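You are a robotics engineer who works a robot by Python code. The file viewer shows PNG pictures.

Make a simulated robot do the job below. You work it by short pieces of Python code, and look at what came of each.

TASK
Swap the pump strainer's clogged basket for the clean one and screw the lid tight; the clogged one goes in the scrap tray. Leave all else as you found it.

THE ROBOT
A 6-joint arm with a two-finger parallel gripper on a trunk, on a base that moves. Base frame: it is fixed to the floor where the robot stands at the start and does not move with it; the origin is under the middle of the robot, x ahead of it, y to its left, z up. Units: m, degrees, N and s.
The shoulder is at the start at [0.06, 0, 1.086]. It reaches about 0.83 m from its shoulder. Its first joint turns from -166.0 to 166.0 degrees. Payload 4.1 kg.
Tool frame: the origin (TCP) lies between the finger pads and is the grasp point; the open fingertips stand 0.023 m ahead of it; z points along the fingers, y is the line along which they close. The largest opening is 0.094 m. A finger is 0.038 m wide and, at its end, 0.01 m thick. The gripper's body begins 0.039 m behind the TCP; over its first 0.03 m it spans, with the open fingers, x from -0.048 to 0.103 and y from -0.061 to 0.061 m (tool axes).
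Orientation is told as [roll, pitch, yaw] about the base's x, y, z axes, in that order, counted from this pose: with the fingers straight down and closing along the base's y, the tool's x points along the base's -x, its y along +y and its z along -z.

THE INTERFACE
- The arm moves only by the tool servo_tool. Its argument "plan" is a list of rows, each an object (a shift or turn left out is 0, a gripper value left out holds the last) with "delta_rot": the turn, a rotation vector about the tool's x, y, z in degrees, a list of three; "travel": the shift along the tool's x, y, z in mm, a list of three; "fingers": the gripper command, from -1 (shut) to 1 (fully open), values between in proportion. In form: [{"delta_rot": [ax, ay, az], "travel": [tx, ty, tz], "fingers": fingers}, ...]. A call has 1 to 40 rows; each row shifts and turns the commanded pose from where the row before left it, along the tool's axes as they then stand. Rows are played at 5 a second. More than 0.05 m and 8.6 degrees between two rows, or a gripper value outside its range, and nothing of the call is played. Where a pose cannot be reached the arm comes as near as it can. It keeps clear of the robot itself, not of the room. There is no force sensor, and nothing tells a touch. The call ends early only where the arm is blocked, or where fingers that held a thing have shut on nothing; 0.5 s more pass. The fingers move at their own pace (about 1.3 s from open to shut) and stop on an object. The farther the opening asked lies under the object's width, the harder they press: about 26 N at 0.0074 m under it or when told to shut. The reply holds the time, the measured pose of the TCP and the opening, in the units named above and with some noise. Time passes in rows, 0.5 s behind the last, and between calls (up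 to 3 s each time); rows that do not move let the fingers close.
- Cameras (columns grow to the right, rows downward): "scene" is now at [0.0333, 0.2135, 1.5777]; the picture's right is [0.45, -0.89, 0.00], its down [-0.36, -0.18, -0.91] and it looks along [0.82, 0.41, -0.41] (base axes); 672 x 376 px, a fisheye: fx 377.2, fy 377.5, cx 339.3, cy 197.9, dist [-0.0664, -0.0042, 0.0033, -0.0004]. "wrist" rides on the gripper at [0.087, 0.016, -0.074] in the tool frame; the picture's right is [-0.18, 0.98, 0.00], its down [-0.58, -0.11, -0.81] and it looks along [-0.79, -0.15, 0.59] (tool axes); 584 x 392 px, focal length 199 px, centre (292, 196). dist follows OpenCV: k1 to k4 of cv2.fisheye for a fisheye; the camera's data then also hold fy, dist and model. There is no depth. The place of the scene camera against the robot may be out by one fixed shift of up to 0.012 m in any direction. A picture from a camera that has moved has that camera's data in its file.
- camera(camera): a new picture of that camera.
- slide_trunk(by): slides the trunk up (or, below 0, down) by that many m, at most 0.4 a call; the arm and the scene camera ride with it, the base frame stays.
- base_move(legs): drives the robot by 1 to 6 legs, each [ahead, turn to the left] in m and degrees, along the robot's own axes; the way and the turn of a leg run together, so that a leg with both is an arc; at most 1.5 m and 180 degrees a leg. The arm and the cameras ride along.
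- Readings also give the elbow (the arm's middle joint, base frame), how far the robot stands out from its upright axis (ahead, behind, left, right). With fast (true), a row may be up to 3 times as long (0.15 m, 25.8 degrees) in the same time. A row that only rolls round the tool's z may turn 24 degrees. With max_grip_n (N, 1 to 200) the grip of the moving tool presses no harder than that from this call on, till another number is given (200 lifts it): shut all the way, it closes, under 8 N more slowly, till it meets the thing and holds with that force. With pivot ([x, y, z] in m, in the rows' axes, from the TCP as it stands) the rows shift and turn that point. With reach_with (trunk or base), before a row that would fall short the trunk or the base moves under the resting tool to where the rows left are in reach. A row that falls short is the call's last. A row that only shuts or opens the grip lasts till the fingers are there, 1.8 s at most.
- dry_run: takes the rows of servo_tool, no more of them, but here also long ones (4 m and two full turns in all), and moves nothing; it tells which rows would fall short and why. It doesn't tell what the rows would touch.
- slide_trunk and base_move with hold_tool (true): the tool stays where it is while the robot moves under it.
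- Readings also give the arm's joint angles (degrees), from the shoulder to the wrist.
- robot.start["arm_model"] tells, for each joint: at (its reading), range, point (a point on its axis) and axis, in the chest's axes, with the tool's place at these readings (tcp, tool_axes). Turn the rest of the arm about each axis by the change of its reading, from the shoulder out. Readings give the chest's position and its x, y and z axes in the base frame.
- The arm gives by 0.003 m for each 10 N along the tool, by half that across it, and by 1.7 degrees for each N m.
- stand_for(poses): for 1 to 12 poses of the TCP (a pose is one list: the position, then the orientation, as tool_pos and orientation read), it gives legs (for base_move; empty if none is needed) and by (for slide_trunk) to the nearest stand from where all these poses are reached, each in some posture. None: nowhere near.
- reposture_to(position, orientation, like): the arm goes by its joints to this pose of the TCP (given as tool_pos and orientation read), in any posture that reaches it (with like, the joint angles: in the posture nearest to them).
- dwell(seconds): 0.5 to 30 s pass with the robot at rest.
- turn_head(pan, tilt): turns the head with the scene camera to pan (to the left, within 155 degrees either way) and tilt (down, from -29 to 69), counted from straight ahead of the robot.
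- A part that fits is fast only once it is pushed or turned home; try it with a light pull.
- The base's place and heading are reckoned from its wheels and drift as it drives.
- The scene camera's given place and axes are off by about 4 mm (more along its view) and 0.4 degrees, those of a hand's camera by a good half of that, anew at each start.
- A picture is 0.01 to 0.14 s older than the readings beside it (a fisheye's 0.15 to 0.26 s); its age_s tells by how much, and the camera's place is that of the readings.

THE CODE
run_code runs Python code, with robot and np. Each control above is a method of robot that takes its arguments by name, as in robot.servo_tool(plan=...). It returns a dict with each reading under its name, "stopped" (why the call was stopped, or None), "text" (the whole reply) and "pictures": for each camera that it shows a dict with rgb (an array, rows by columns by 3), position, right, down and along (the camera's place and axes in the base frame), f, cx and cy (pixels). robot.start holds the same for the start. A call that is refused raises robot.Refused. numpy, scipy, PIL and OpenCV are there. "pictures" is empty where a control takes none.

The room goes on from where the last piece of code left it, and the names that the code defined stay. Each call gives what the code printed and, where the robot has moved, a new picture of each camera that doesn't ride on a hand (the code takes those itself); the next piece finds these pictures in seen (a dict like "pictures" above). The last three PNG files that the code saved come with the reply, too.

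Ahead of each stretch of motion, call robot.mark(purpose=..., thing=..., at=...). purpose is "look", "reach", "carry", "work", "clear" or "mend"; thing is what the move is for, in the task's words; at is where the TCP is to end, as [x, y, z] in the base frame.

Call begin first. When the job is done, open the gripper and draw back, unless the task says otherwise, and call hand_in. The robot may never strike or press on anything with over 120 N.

Request:
begin()

```text
The code runs in /workdir/runs/start0.
time: 0.0
tool_pos: [0.4196, -0.0931, 1.0996]
orientation: [0.1, 0.0, -0.1]
gripper_width: 0.0939
joint angles: [14.4, 3.4, 0.0, 113.2, 0.0, 63.5, -14.4]
elbow: [0.1164, -0.0119, 1.3953]
trunk travel left (down, up): [-0.516, 0.074]
robot x, y, heading: [0.0017, 0.0022, 0.1]
stands out: [0.468, 0.255, 0.307, 0.268]
chest position: [-0.0002, 0.0005, 1.0854]
chest axes: [[1.0, 0.0, 0.0], [0.0, 1.0, 0.0], [0.0, 0.0, 1.0]]
head pan, tilt: [26.7, 24.0]
at 0 s; pictures: scene
```

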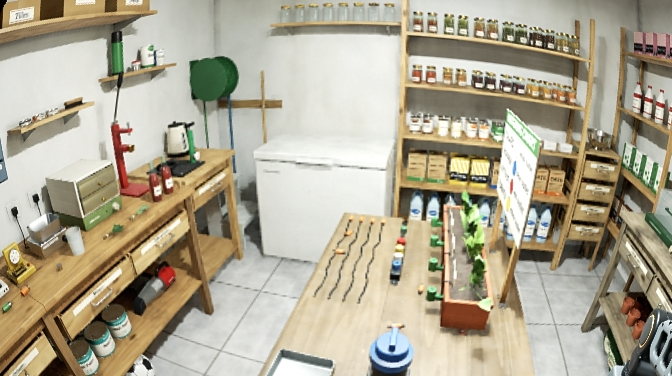

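```python
print(robot.start.keys())
for k,v in robot.start.items():
    if k!='pictures': print(k, v)
p=robot.start['pictures']['scene']
print({k:v for k,v in p.items() if k!='rgb'})
from PIL import Image
Image.fromarray(p['rgb']).resize((1344,752),Image.LANCZOS).save('s0.png')
w=robot.camera(camera='wrist')
print(w['text'])
Image.fromarray(w['pictures']['wrist']['rgb']).resize((1168,784),Image.LANCZOS).save('w0.png')
print({k:v for k,v in w['pictures']['wrist'].items() if k!='rgb'})
```

```text
dict_keys(['stopped', 'text', 'time', 'tool_pos', 'orientation', 'gripper_width', 'joint angles', 'elbow', 'trunk travel left (down, up)', 'robot x, y, heading', 'stands out', 'chest position', 'chest axes', 'head pan, tilt', 'pictures', 'arm_model'])
stopped None
text time: 0.0
tool_pos: [0.4196, -0.0931, 1.0996]
orientation: [0.1, 0.0, -0.1]
gripper_width: 0.0939
joint angles: [14.4, 3.4, 0.0, 113.2, 0.0, 63.5, -14.4]
elbow: [0.1164, -0.0119, 1.3953]
trunk travel left (down, up): [-0.516, 0.074]
robot x, y, heading: [0.0017, 0.0022, 0.1]
stands out: [0.468, 0.255, 0.307, 0.268]
chest position: [-0.0002, 0.0005, 1.0854]
chest axes: [[1.0, 0.0, 0.0], [0.0, 1.0, 0.0], [0.0, 0.0, 1.0]]
head pan, tilt: [26.7, 24.0]
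time 0.0
tool_pos [0.4196, -0.0931, 1.0996]
orientation [0.1, 0.0, -0.1]
gripper_width 0.0939
joint angles [14.4, 3.4, 0.0, 113.2, 0.0, 63.5, -14.4]
elbow [0.1164, -0.0119, 1.3953]
trunk travel left (down, up) [-0.516, 0.074]
robot x, y, heading [0.0017, 0.0022, 0.1]
stands out [0.468, 0.255, 0.307, 0.268]
chest position [-0.0002, 0.0005, 1.0854]
chest axes [[1.0, 0.0, 0.0], [0.0, 1.0, 0.0], [0.0, 0.0, 1.0]]
head pan, tilt [26.7, 24.0]
arm_model {'at': [14.36, 3.38, 0.0, 113.17, 0.0, 63.45, -14.36], 'range': [[-164.0, 164.0], [-84.0, 118.0], [0.0, 0.0], [2.0, 147.0], [-164.0, 164.0], [-115.0, 115.0], [-172.0, 172.0]], 'point': [[0.06, 0.0, -0.1608], [0.06, 0.0, 0.0001], [0.0654, -0.0014, 0.0936], [0.1129, -0.0136, 0.3096], [0.222, -0.0415, 0.2938], [0.4205, -0.0924, 0.1914], [0.4205, -0.0924, 0.1214]], 'axis': [[0.0, 0.0, -1.0], [0.2481, 0.9687, 0.0], [0.0, 0.0, 0.0], [0.2481, 0.9687, 0.0], [0.8666, -0.2219, -0.447], [0.248, 0.9687, 0.0], [-0.0001, 0.0, -1.0]], 'slides': [False, False, False, False, False, False, False], 'tcp': [0.4204, -0.0924, 0.0144], 'tool_axes': [[-1.0, 0.0, 0.0001], [0.0, 1.0, 0.0], [-0.0001, 0.0, -1.0]]}
{'position': array([0.0333, 0.2135, 1.5777]), 'right': array([ 0.45 , -0.893,  0.   ]), 'down': array([-0.363 , -0.183 , -0.9136]), 'along': array([ 0.8159,  0.4111, -0.4065]), 'f': 377.2, 'cx': 339.3, 'cy': 197.9, 'fy': 377.5, 'dist': array([-0.0664, -0.0042,  0.0033, -0.0004]), 'model': 'fisheye', 'age_s': 0.215}
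taken
{'position': array([ 0.333 , -0.0758,  1.1761]), 'right': array([0.185 , 0.9827, 0.0014]), 'down': array([ 0.5815, -0.1106,  0.8061]), 'along': array([ 0.7923, -0.1483, -0.5918]), 'f': 199.1, 'cx': 292.0, 'cy': 196.0, 'age_s': 0.022}
at 0 s; pictures: s0.png, w0.png
```

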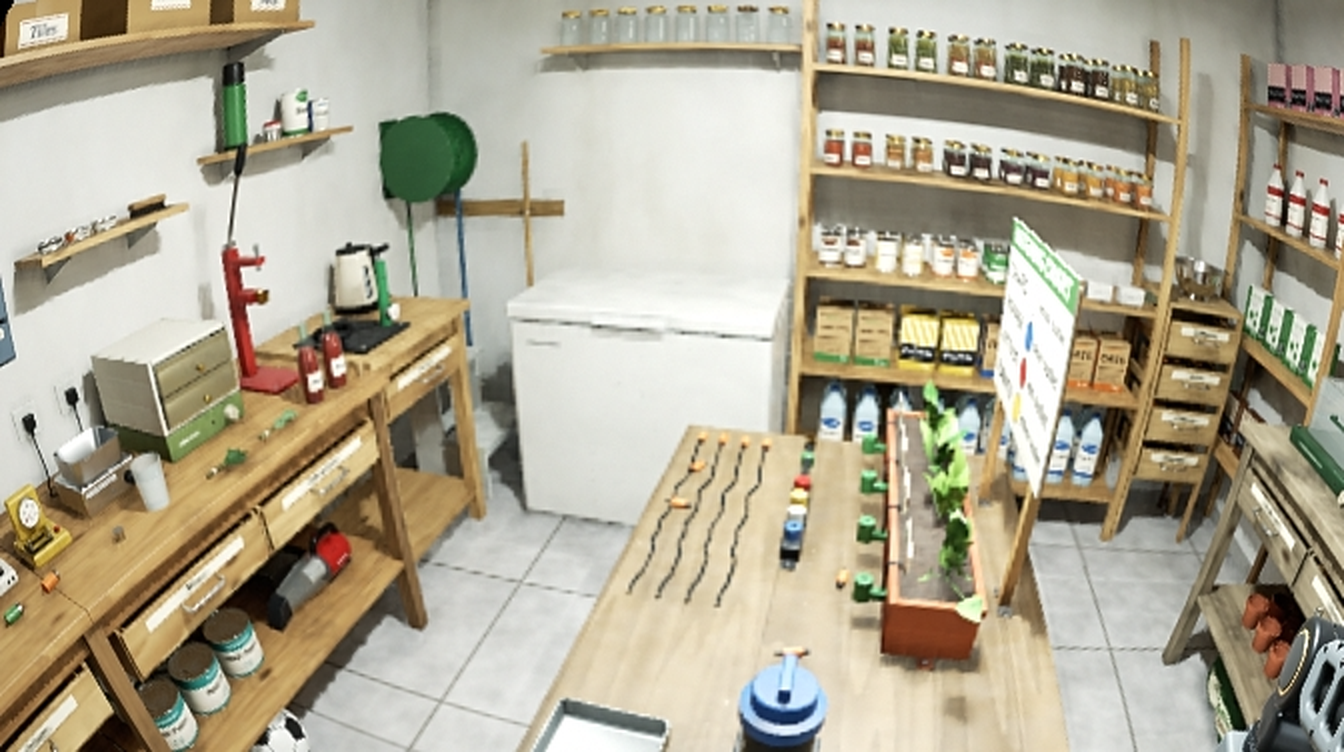

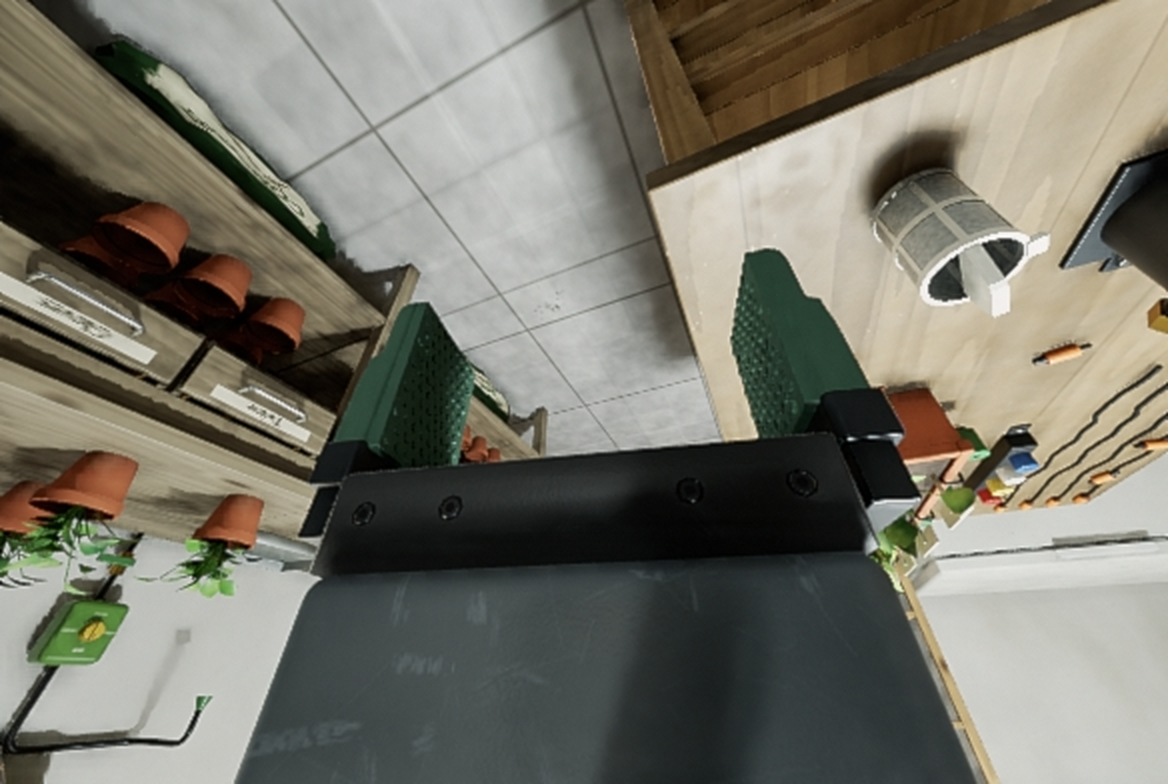

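```python
robot.mark(purpose="look", thing="pump strainer, baskets and scrap tray", at=[0.4196,-0.0931,1.0996])
r=robot.turn_head(pan=20,tilt=52)
print(r['text'])
import cv2
def up(img,box=None,s=2,name='a.png'):
    im=Image.fromarray(img)
    if box: im=im.crop(box)
    im=im.resize((int(im.width*s),int(im.height*s)),Image.LANCZOS); im.save(name)
S1=robot.camera(camera='scene')['pictures']['scene']
print({k:v for k,v in S1.items() if k!='rgb'})
up(S1['rgb'],None,2.5,'s1.png')
```

```text
time: 1.3
tool_pos: [0.4196, -0.0932, 1.0996]
orientation: [0.1, 0.0, -0.1]
gripper_width: 0.0939
joint angles: [14.4, 3.4, 0.0, 113.2, 0.0, 63.5, -14.4]
elbow: [0.1164, -0.0119, 1.3953]
trunk travel left (down, up): [-0.516, 0.074]
robot x, y, heading: [0.0017, 0.0022, 0.1]
stands out: [0.468, 0.255, 0.3, 0.268]
chest position: [-0.0002, 0.0005, 1.0854]
chest axes: [[1.0, 0.0, 0.0], [0.0, 1.0, 0.0], [0.0, 0.0, 1.0]]
head pan, tilt: [19.9, 52.0]
{'position': array([0.0183, 0.1948, 1.5309]), 'right': array([ 0.3408, -0.9401,  0.    ]), 'down': array([-0.7409, -0.2686, -0.6155]), 'along': array([ 0.5787,  0.2097, -0.7881]), 'f': 377.2, 'cx': 339.3, 'cy': 197.9, 'fy': 377.5, 'dist': array([-0.0664, -0.0042,  0.0033, -0.0004]), 'model': 'fisheye', 'age_s': 0.213}
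at 1 s; pictures: scene, s1.png
```

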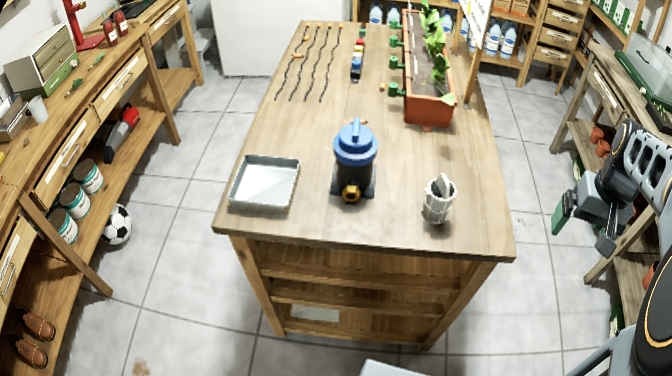

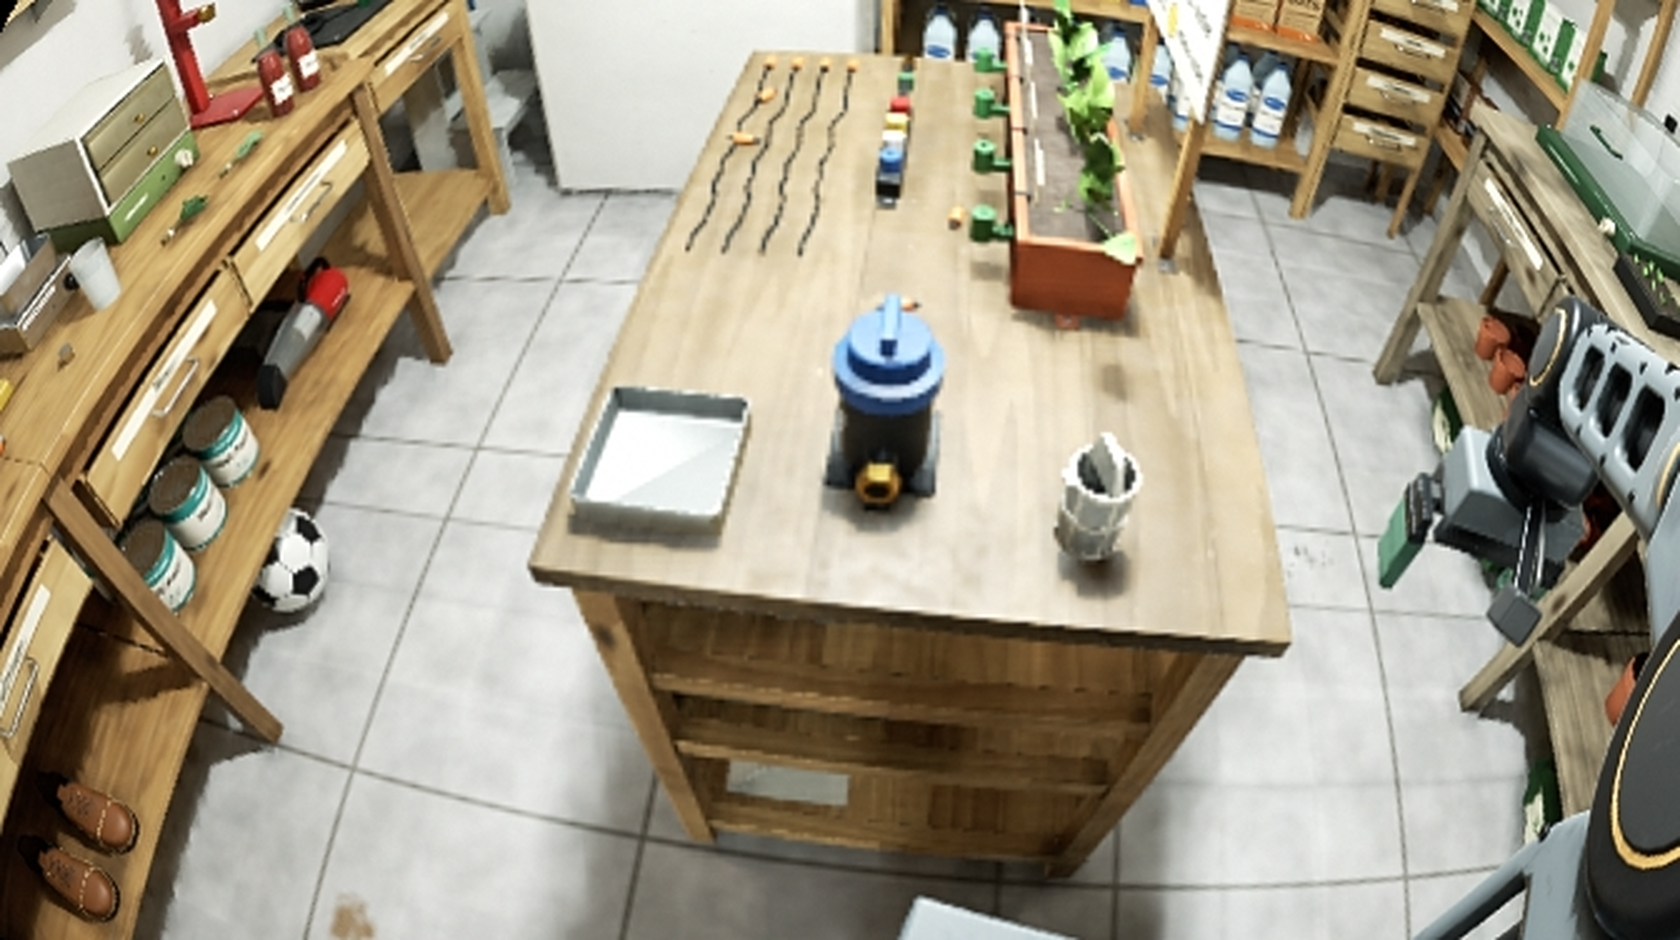

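```python
W0=robot.camera(camera='wrist')['pictures']['wrist']
S0=p
def ray(P,u,v):
    if 'dist' in P:
        xd=(u-P['cx'])/P['f']; yd=(v-P['cy'])/P['fy']
        td=np.hypot(xd,yd); th=td; k=P['dist']
        for _ in range(30):
            th=td/(1+k[0]*th**2+k[1]*th**4+k[2]*th**6+k[3]*th**8)
        s=np.sin(th)/td if td>1e-9 else 1
        d=np.array([xd*s,yd*s,np.cos(th)])
    else:
        d=np.array([(u-P['cx'])/P['f'],(v-P['cy'])/P['f'],1.]); d/=np.linalg.norm(d)
    D=d[0]*np.array(P['right'])+d[1]*np.array(P['down'])+d[2]*np.array(P['along'])
    return np.array(P['position']),D/np.linalg.norm(D)
def proj(P,X):
    X=np.atleast_2d(X)-np.array(P['position'])
    x=X@np.array(P['right']); y=X@np.array(P['down']); z=X@np.array(P['along'])
    if 'dist' in P:
        r=np.hypot(x,y); th=np.arctan2(r,z); k=P['dist']
        td=th*(1+k[0]*th**2+k[1]*th**4+k[2]*th**6+k[3]*th**8)
        return np.c_[P['cx']+P['f']*td*x/r,P['cy']+P['fy']*td*y/r]
    return np.c_[P['cx']+P['f']*x/z,P['cy']+P['f']*y/z]
def onz(P,u,v,z):
    o,d=ray(P,u,v); return o+d*(z-o[2])/d[2]
def tri(obs):
    A=np.zeros((3,3)); b=np.zeros(3); R=[]
    for P,u,v in obs:
        o,d=ray(P,u,v); M=np.eye(3)-np.outer(d,d); A+=M; b+=M@o; R.append((o,M))
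    X=np.linalg.solve(A,b)
    return X,[round(float(np.linalg.norm(M@(X-o))),4) for o,M in R]
from PIL import ImageDraw
def zoom(P,box,s,name,pts=None,grid=10,img=None):
    a=P['rgb'] if img is None else img
    im=Image.fromarray(np.clip(a,0,255).astype(np.uint8)).crop(box); im=im.resize((int(im.width*s),int(im.height*s)),Image.BICUBIC)
    d=ImageDraw.Draw(im)
    if grid:
        for u in range((box[0]//grid+1)*grid,box[2],grid):
            x=(u-box[0]+.5)*s; d.line([x,0,x,8],fill=(255,0,0)); d.text((x+2,8),str(u),fill=(255,0,0))
        for v in range((box[1]//grid+1)*grid,box[3],grid):
            y=(v-box[1]+.5)*s; d.line([0,y,8,y],fill=(255,0,0)); d.text((10,y-5),str(v),fill=(255,0,0))
    if pts is not None:
        cols=[(255,0,0),(0,255,0),(255,255,0),(255,0,255),(0,255,255),(255,128,0)]
        for i,X in enumerate(pts):
            for u,v in proj(P,X):
                x=(u-box[0]+.5)*s; y=(v-box[1]+.5)*s; d.ellipse([x-1.2,y-1.2,x+1.2,y+1.2],fill=cols[i%6])
    im.save(name)
def avg(cam,n=6):
    Ps=[robot.camera(camera=cam)['pictures'][cam] for _ in range(n)]
    P=dict(Ps[-1]); P['rgb']=np.mean([q['rgb'].astype(float) for q in Ps],0).round().astype(np.uint8)
    for k in ['position','right','down','along']: P[k]=np.mean([q[k] for q in Ps],0)
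    return P
S1=avg('scene'); W0=avg('wrist')
zoom(S1,(315,105,395,215),9,'a.png')
zoom(S1,(405,160,475,235),12,'b.png')
zoom(W0,(420,55,584,200),7,'c.png')
```

```text
at 1 s; pictures: a.png, b.png, c.png
```

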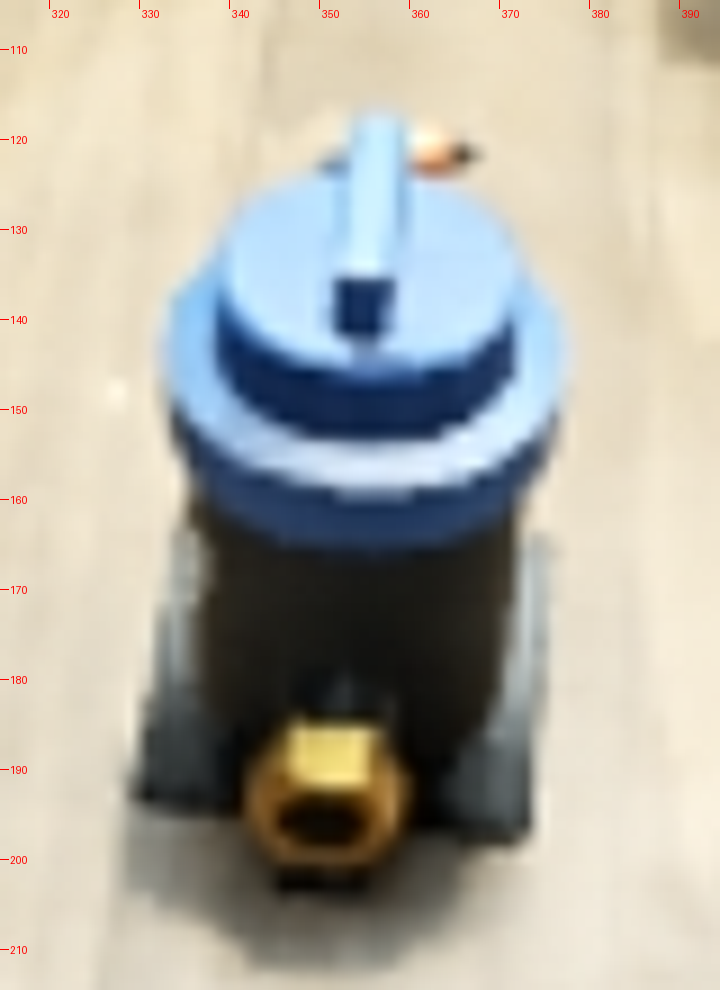

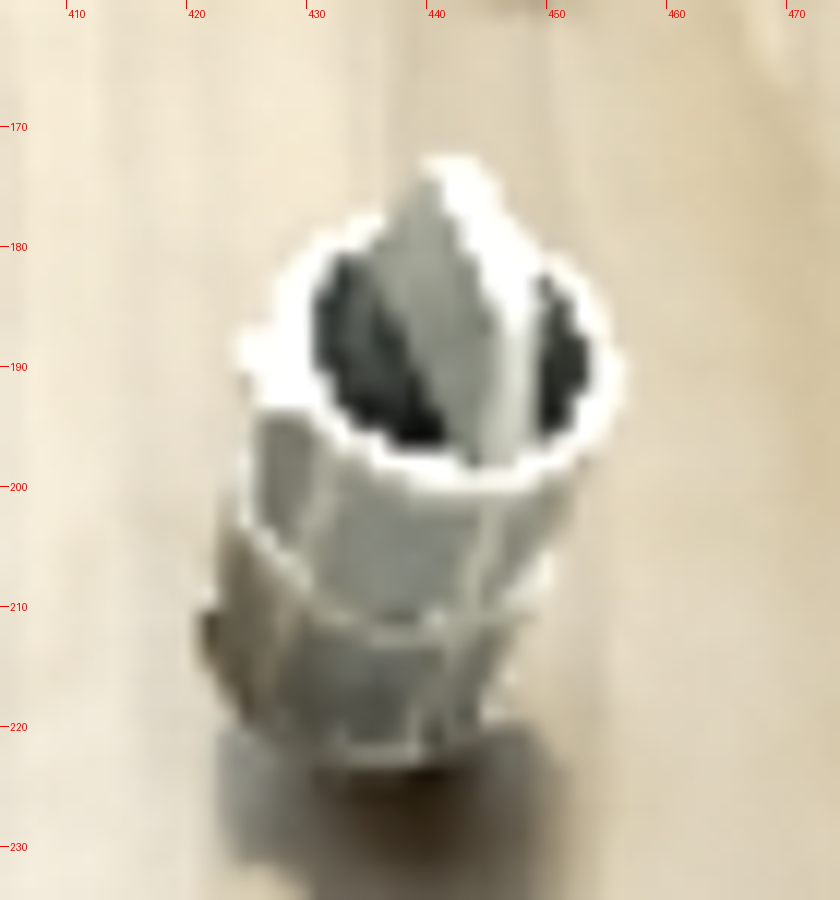

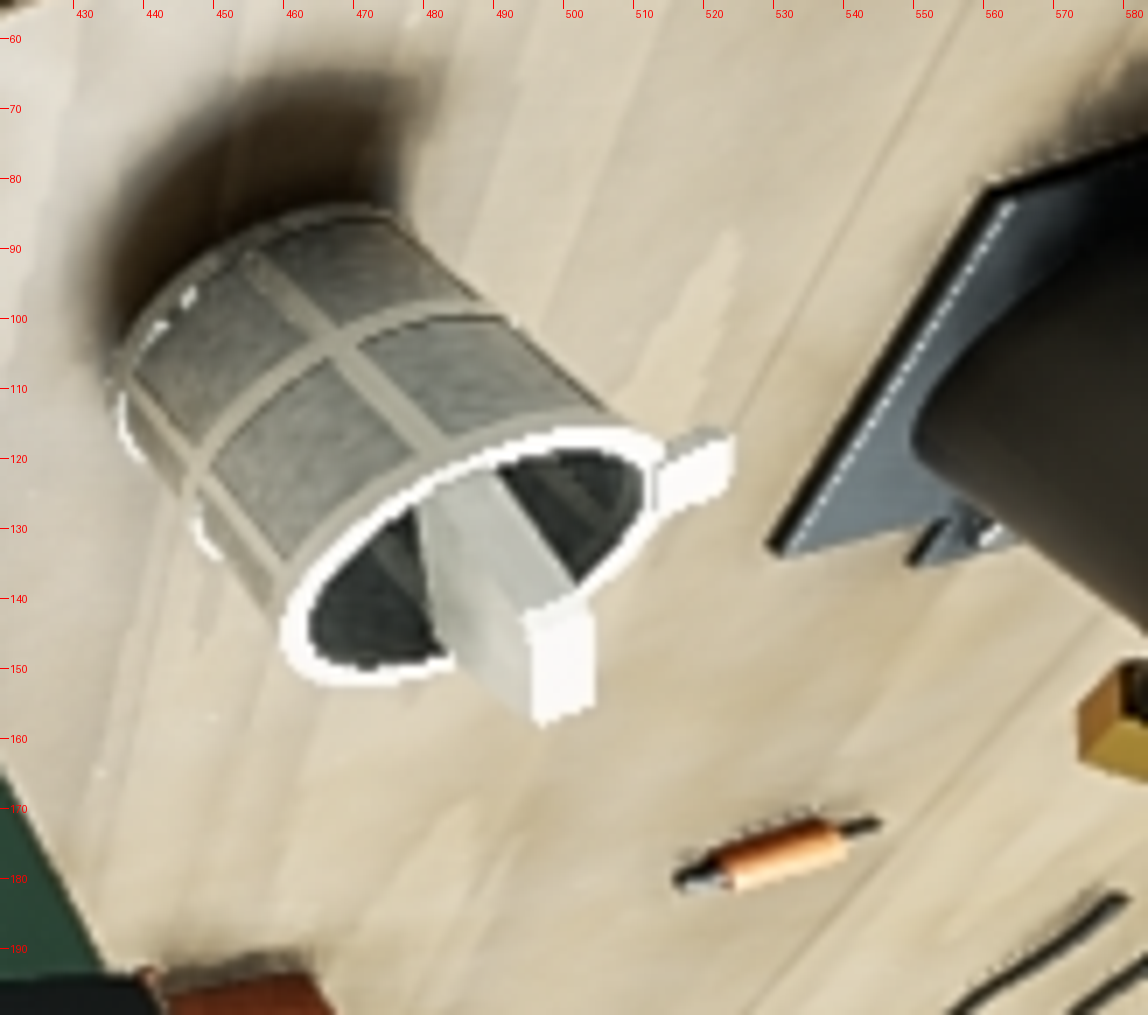

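```python
zoom(S1,(490,235,535,280),16,'a.png',grid=5)
zoom(W0,(305,70,350,115),16,'b.png',grid=5)
print('corner',tri([(S1,516,257),(W0,323,87.5)]))
print('fin top centre',tri([(S1,444.8,179),(W0,499.7,148.5)]))
print('tab',tri([(S1,426,189.5),(W0,519,122)]))
print('plate NR',tri([(S1,373.5,196.5),(W0,562.5,83)]))
print('plate FR',tri([(S1,375.5,164.5),(W0,531,133.5)]))
print('orange',tri([(S1,367,121.5),(W0,516,180.5)]))
```

```text
corner (array([ 0.494371  , -0.05457862,  0.84913283]), [0.0014, 0.0014])
fin top centre (array([0.55103489, 0.15883245, 0.97130859]), [0.0024, 0.0024])
tab (array([0.5379779 , 0.19093303, 0.93991719]), [0.0029, 0.0029])
plate NR (array([0.54706954, 0.30263822, 0.85696775]), [0.0028, 0.0028])
plate FR (array([0.64491408, 0.32635146, 0.85643207]), [0.0024, 0.0024])
orange (array([0.79435758, 0.39336994, 0.85706623]), [0.003, 0.003])
at 1 s; pictures: a.png, b.png
```

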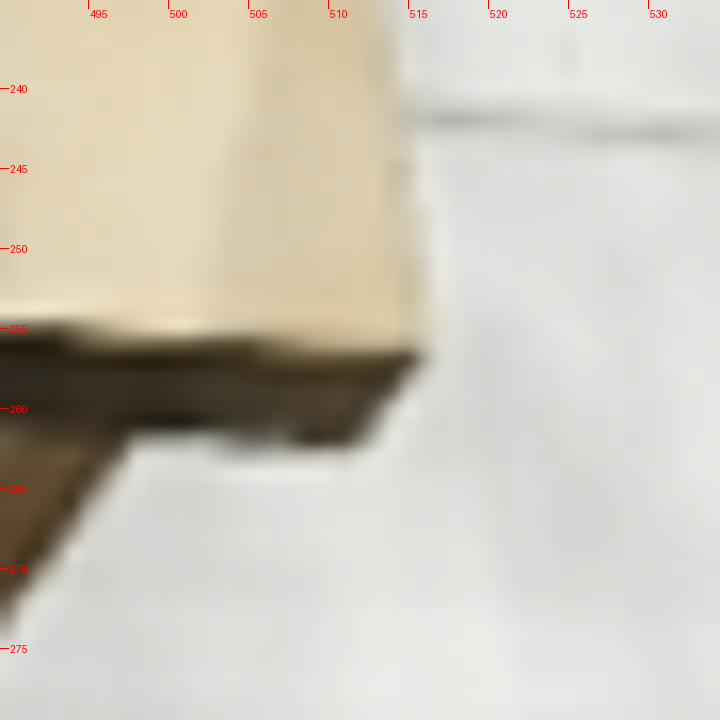

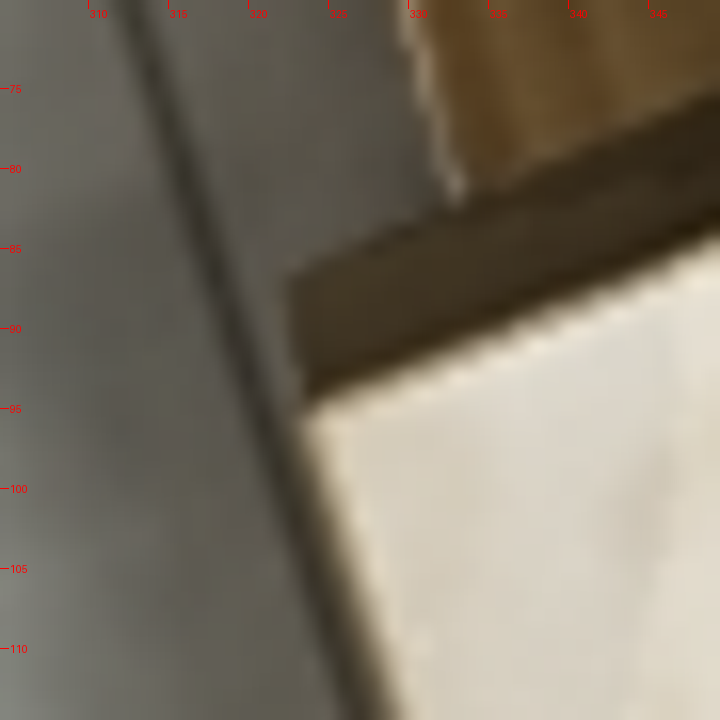

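```python
print('corner',tri([(S1,516,256.5),(W0,323.5,95)]), tri([(S1,512,262.3),(W0,322.5,86.5)]))
ZT=0.848
for n,(u,v) in dict(NR=(516,256.5),NL=(212,226),FL=(300,21),trayNL=(229,208),trayNR=(288,212),plNL=(329,193),plNR=(373.5,198)).items():
    print(n,onz(S1,u,v,ZT).round(3))
for z in [0.98,1.0,1.02,1.04]:
    print(z,onz(S1,355,134.5,z).round(4),onz(S1,355,143.5,z).round(4), onz(S1,356,126,z).round(4))
zoom(S1,(215,145,315,225),10,'a.png')
zoom(S0,(355,310,430,376),10,'b.png')
```

```text
corner (array([ 0.50511748, -0.05584485,  0.84291716]), [0.003, 0.003]) (array([ 0.50259503, -0.05526352,  0.81937892]), [0.0029, 0.0029])
NR [ 0.498 -0.055  0.848]
NL [0.345 0.621 0.848]
FL [1.362 0.86  0.848]
trayNL [0.404 0.608 0.848]
trayNR [0.443 0.471 0.848]
plNL [0.525 0.404 0.848]
plNR [0.546 0.302 0.848]
0.98 [0.5978 0.3687 0.98  ] [0.5709 0.3598 0.98  ] [0.6254 0.3754 0.98  ]
1.0 [0.5768 0.3624 1.    ] [0.5508 0.3538 1.    ] [0.6034 0.3689 1.    ]
1.02 [0.5558 0.3561 1.02  ] [0.5308 0.3478 1.02  ] [0.5814 0.3623 1.02  ]
1.04 [0.5347 0.3498 1.04  ] [0.5107 0.3419 1.04  ] [0.5593 0.3558 1.04  ]
at 1 s; pictures: a.png, b.png
```

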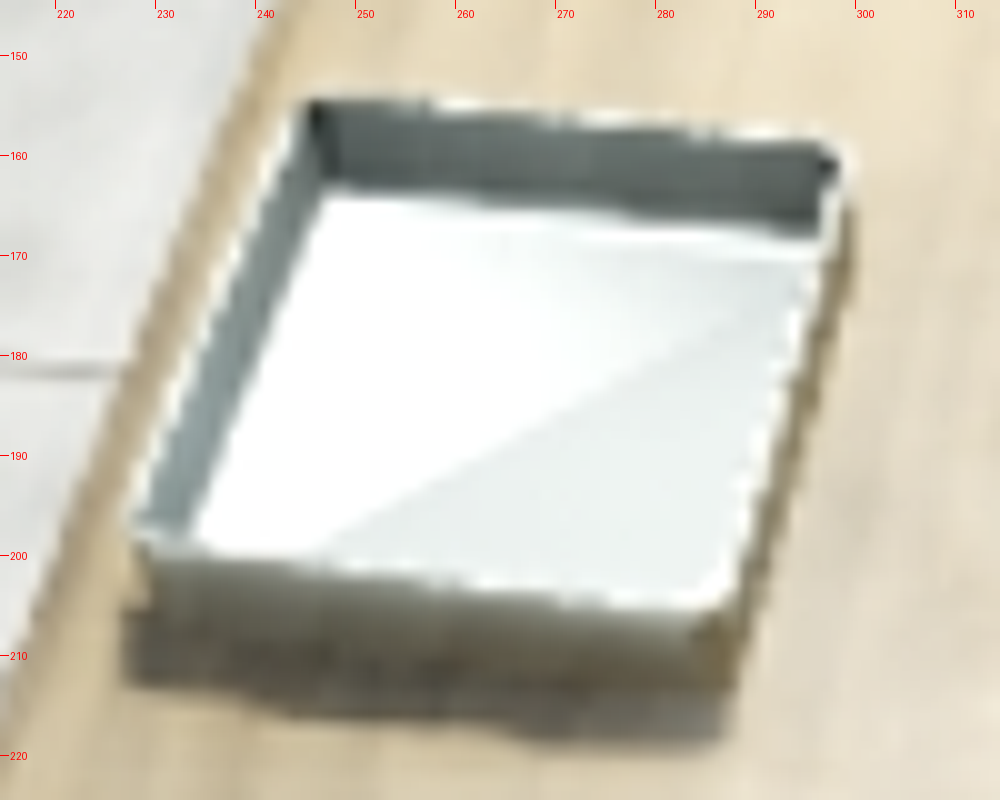

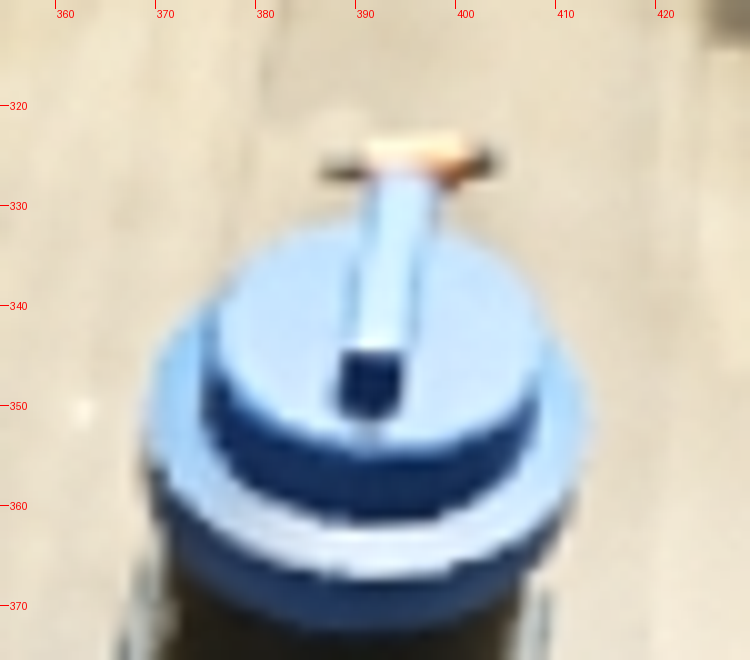

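```python
for z in [0.1,0.2,0.3,0.4,0.6]:
    print(z,onz(S1,367,360,z).round(3),onz(S1,428,375,z).round(3),onz(S1,360,375,z).round(3))
print('legs',onz(S1,282,337,0).round(3),onz(S1,424,351,0).round(3))
poses=[[0.585,0.365,1.0,0,0,13],[0.585,0.365,1.13,0,0,13],[0.485,0.555,0.96,0,0,13],[0.485,0.555,1.10,0,0,13],[0.551,0.159,0.96,0,0,13],[0.62,0.25,0.89,0,0,13]]
r=robot.stand_for(poses=poses); print(r)
```

```text
0.1 [0.365 0.208 0.1  ] [ 0.373 -0.039  0.1  ] [0.298 0.213 0.1  ]
0.2 [0.341 0.207 0.2  ] [ 0.349 -0.023  0.2  ] [0.279 0.212 0.2  ]
0.3 [0.317 0.206 0.3  ] [ 0.324 -0.007  0.3  ] [0.259 0.21  0.3  ]
0.4 [0.293 0.205 0.4  ] [0.299 0.01  0.4  ] [0.24  0.209 0.4  ]
0.6 [0.244 0.203 0.6  ] [0.249 0.042 0.6  ] [0.2   0.207 0.6  ]
legs [0.362 0.576 0.   ] [ 0.498 -0.009  0.   ]
{'stopped': None, 'text': 'legs: [[0.0, 45.0], [0.2121, 0.0], [0.0, -45.0]]\nby: 0.0', 'legs': [[0.0, 45.0], [0.2121, 0.0], [0.0, -45.0]], 'by': 0.0, 'pictures': {}}
at 1 s; pictures: scene
```

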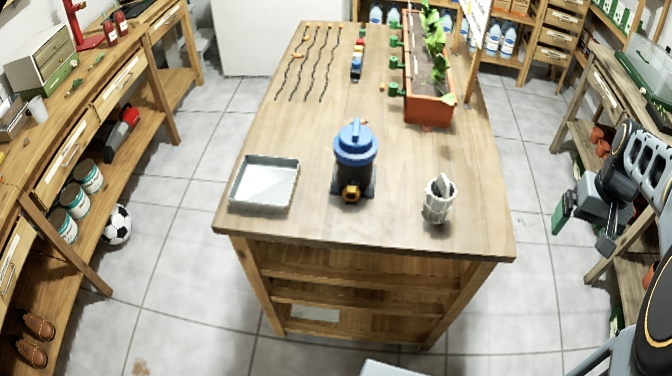

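```python
robot.mark(purpose="look", thing="floor between the base and the table", at=[0.4196,-0.0931,1.0996])
r=robot.turn_head(pan=0,tilt=66)
S2=avg('scene',3)
print({k:v for k,v in S2.items() if k!='rgb'})
zoom(S2,(0,0,672,376),2.2,'a.png',grid=50)
```

```text
{'position': array([0.0048, 0.1665, 1.5127]), 'right': array([ 4.e-04, -1.e+00,  0.e+00]), 'down': array([-9.134e-01, -4.000e-04, -4.070e-01]), 'along': array([ 4.070e-01,  1.000e-04, -9.134e-01]), 'f': 377.2, 'cx': 339.3, 'cy': 197.9, 'fy': 377.5, 'dist': array([-0.0664, -0.0042,  0.0033, -0.0004]), 'model': 'fisheye', 'age_s': 0.211}
at 3 s; pictures: scene, a.png
```

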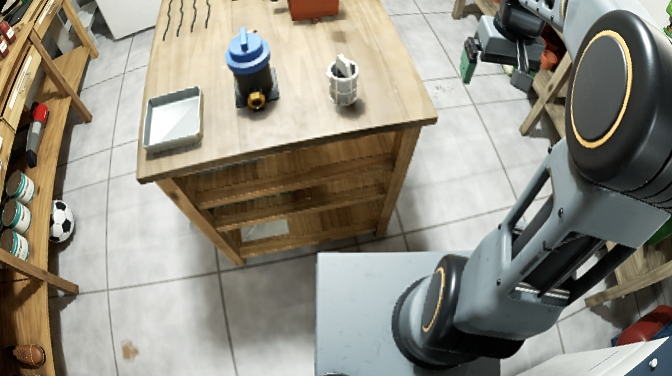

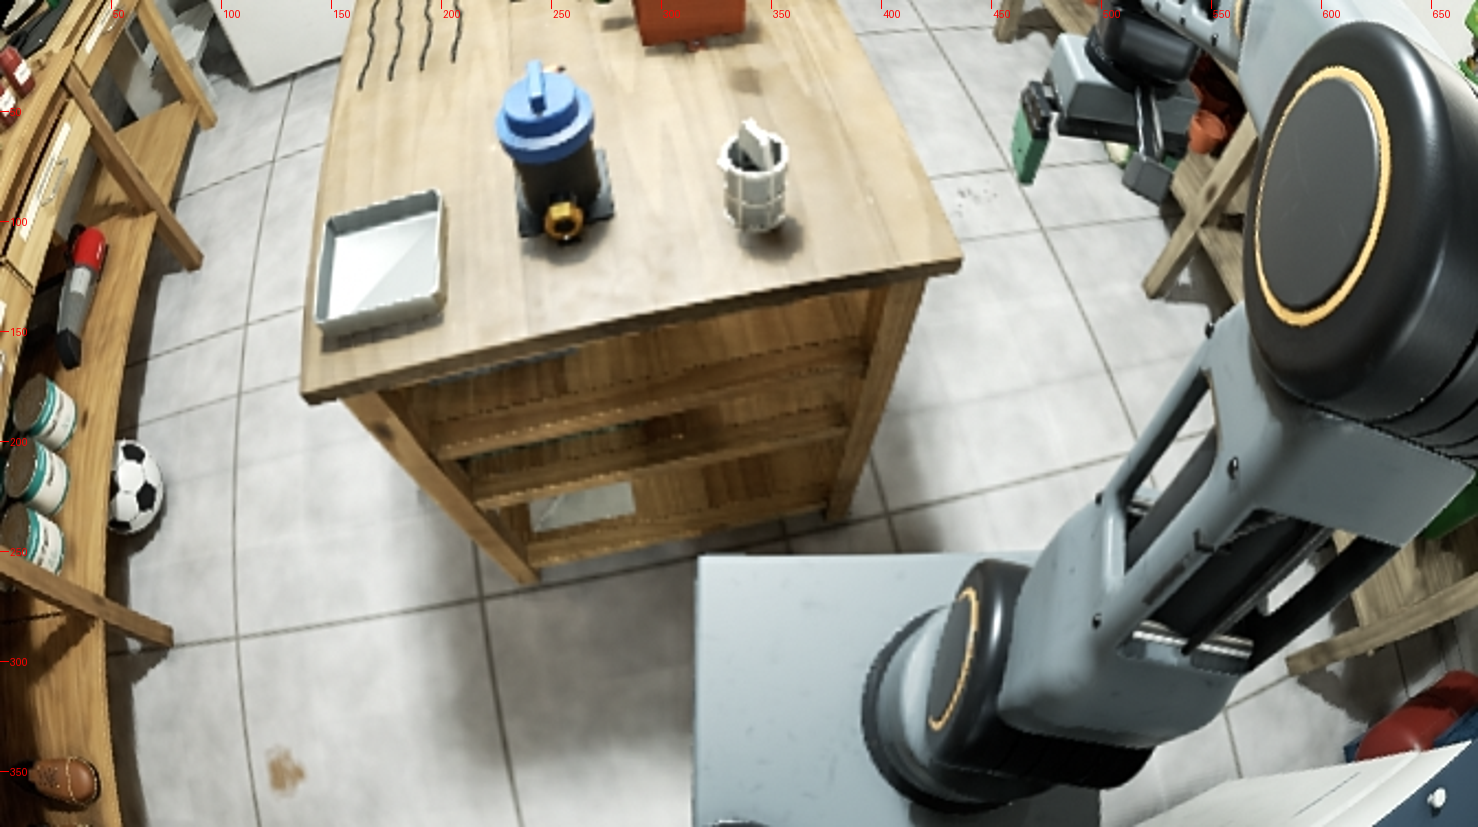

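```python
print('left leg',onz(S2,78,292,0).round(2),'bench top',onz(S2,5,130,0.88).round(2),'right cab',onz(S2,525,375,0.0).round(2),onz(S2,640,374,0.8).round(2),onz(S2,668,338,0.8).round(2))
robot.mark(purpose="reach", thing="pump strainer lid (stand in front of the table)", at=[0.478,0.392,1.10])
r=robot.base_move(legs=[[0,100],[0.256,0],[0.182,-87]])
print(r['text'])
robot.mark(purpose="look", thing="pump strainer lid", at=r['tool_pos'])
r=robot.turn_head(pan=-28,tilt=48)
print(r['text'])
S3=avg('scene'); W3=avg('wrist')
zoom(S3,(0,0,672,376),2.2,'a.png',grid=50)
zoom(W3,(0,0,584,392),2.2,'b.png',grid=50)
```

```text
left leg [0.16 1.48 0.  ] bench top [0.54 1.29 0.88] right cab [-0.16 -0.64  0.  ] [-0.17 -0.6   0.8 ] [-0.1  -0.74  0.8 ]
time: 12.2
tool_pos: [0.4644, 0.3963, 1.0987]
orientation: [-0.1, -0.1, 13.1]
gripper_width: 0.0939
joint angles: [14.5, 3.4, 0.0, 113.2, 0.0, 63.4, -14.5]
elbow: [0.1476, 0.4041, 1.3955]
trunk travel left (down, up): [-0.516, 0.074]
robot x, y, heading: [0.0319, 0.3898, 13.1]
stands out: [0.468, 0.262, 0.276, 0.268]
chest position: [0.0348, 0.3913, 1.0848]
chest axes: [[0.9741, 0.2263, 0.0002], [-0.2263, 0.9741, -0.0001], [-0.0002, 0.0, 1.0]]
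head pan, tilt: [0.0, 66.0]
time: 13.6
tool_pos: [0.4646, 0.3962, 1.0986]
orientation: [-0.1, -0.1, 13.1]
gripper_width: 0.0939
joint angles: [14.5, 3.4, 0.0, 113.2, 0.0, 63.4, -14.5]
elbow: [0.1476, 0.4041, 1.3955]
trunk travel left (down, up): [-0.516, 0.074]
robot x, y, heading: [0.0318, 0.3898, 13.1]
stands out: [0.468, 0.262, 0.268, 0.268]
chest position: [0.035, 0.3913, 1.0848]
chest axes: [[0.9741, 0.2261, 0.0], [-0.2261, 0.9741, 0.0], [0.0, 0.0, 1.0]]
head pan, tilt: [-28.1, 48.1]
at 14 s; pictures: scene, a.png, b.png
```

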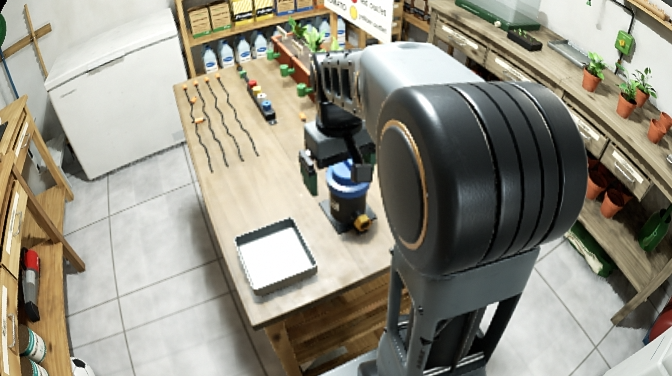

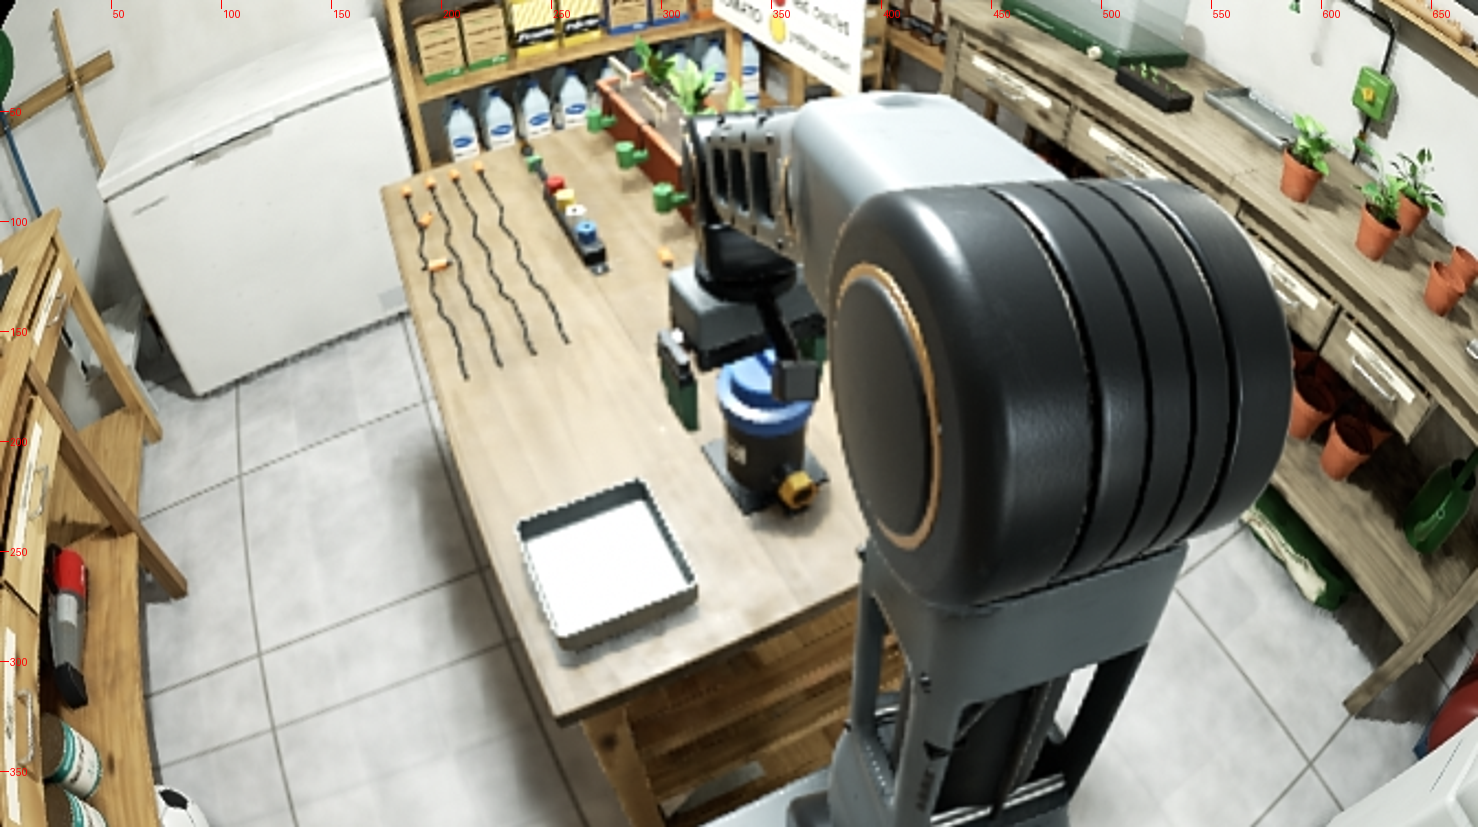

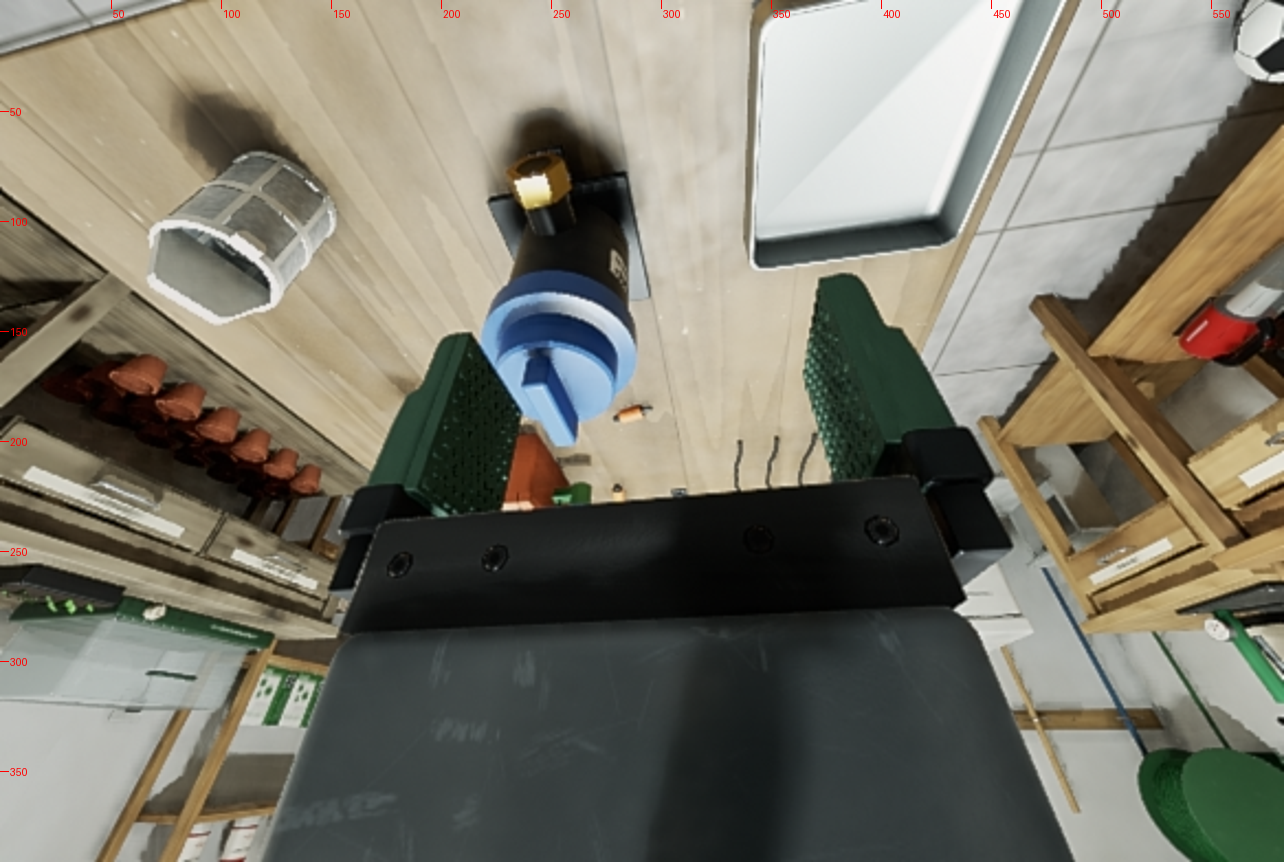

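```python
for P in (S3,W3): print({k:v for k,v in P.items() if k!='rgb'})
zoom(W3,(205,55,310,215),7,'a.png')
zoom(W3,(55,55,165,160),10,'b.png')
zoom(S3,(305,150,385,245),11,'c.png')
```

```text
{'position': array([0.0229, 0.5169, 1.5367]), 'right': array([-0.2588, -0.9659,  0.    ]), 'down': array([-0.7189,  0.1925, -0.668 ]), 'along': array([ 0.6452, -0.1729, -0.7442]), 'f': 377.2, 'cx': 339.3, 'cy': 197.9, 'fy': 377.5, 'dist': array([-0.0664, -0.0042,  0.0033, -0.0004]), 'model': 'fisheye', 'age_s': 0.215}
{'position': array([0.3773, 0.3915, 1.1745]), 'right': array([-4.160e-02,  9.992e-01,  6.000e-04]), 'down': array([0.5909, 0.024 , 0.8064]), 'along': array([ 0.8056,  0.0338, -0.5915]), 'f': 199.1, 'cx': 292.0, 'cy': 196.0, 'age_s': 0.022}
at 14 s; pictures: a.png, b.png, c.png
```

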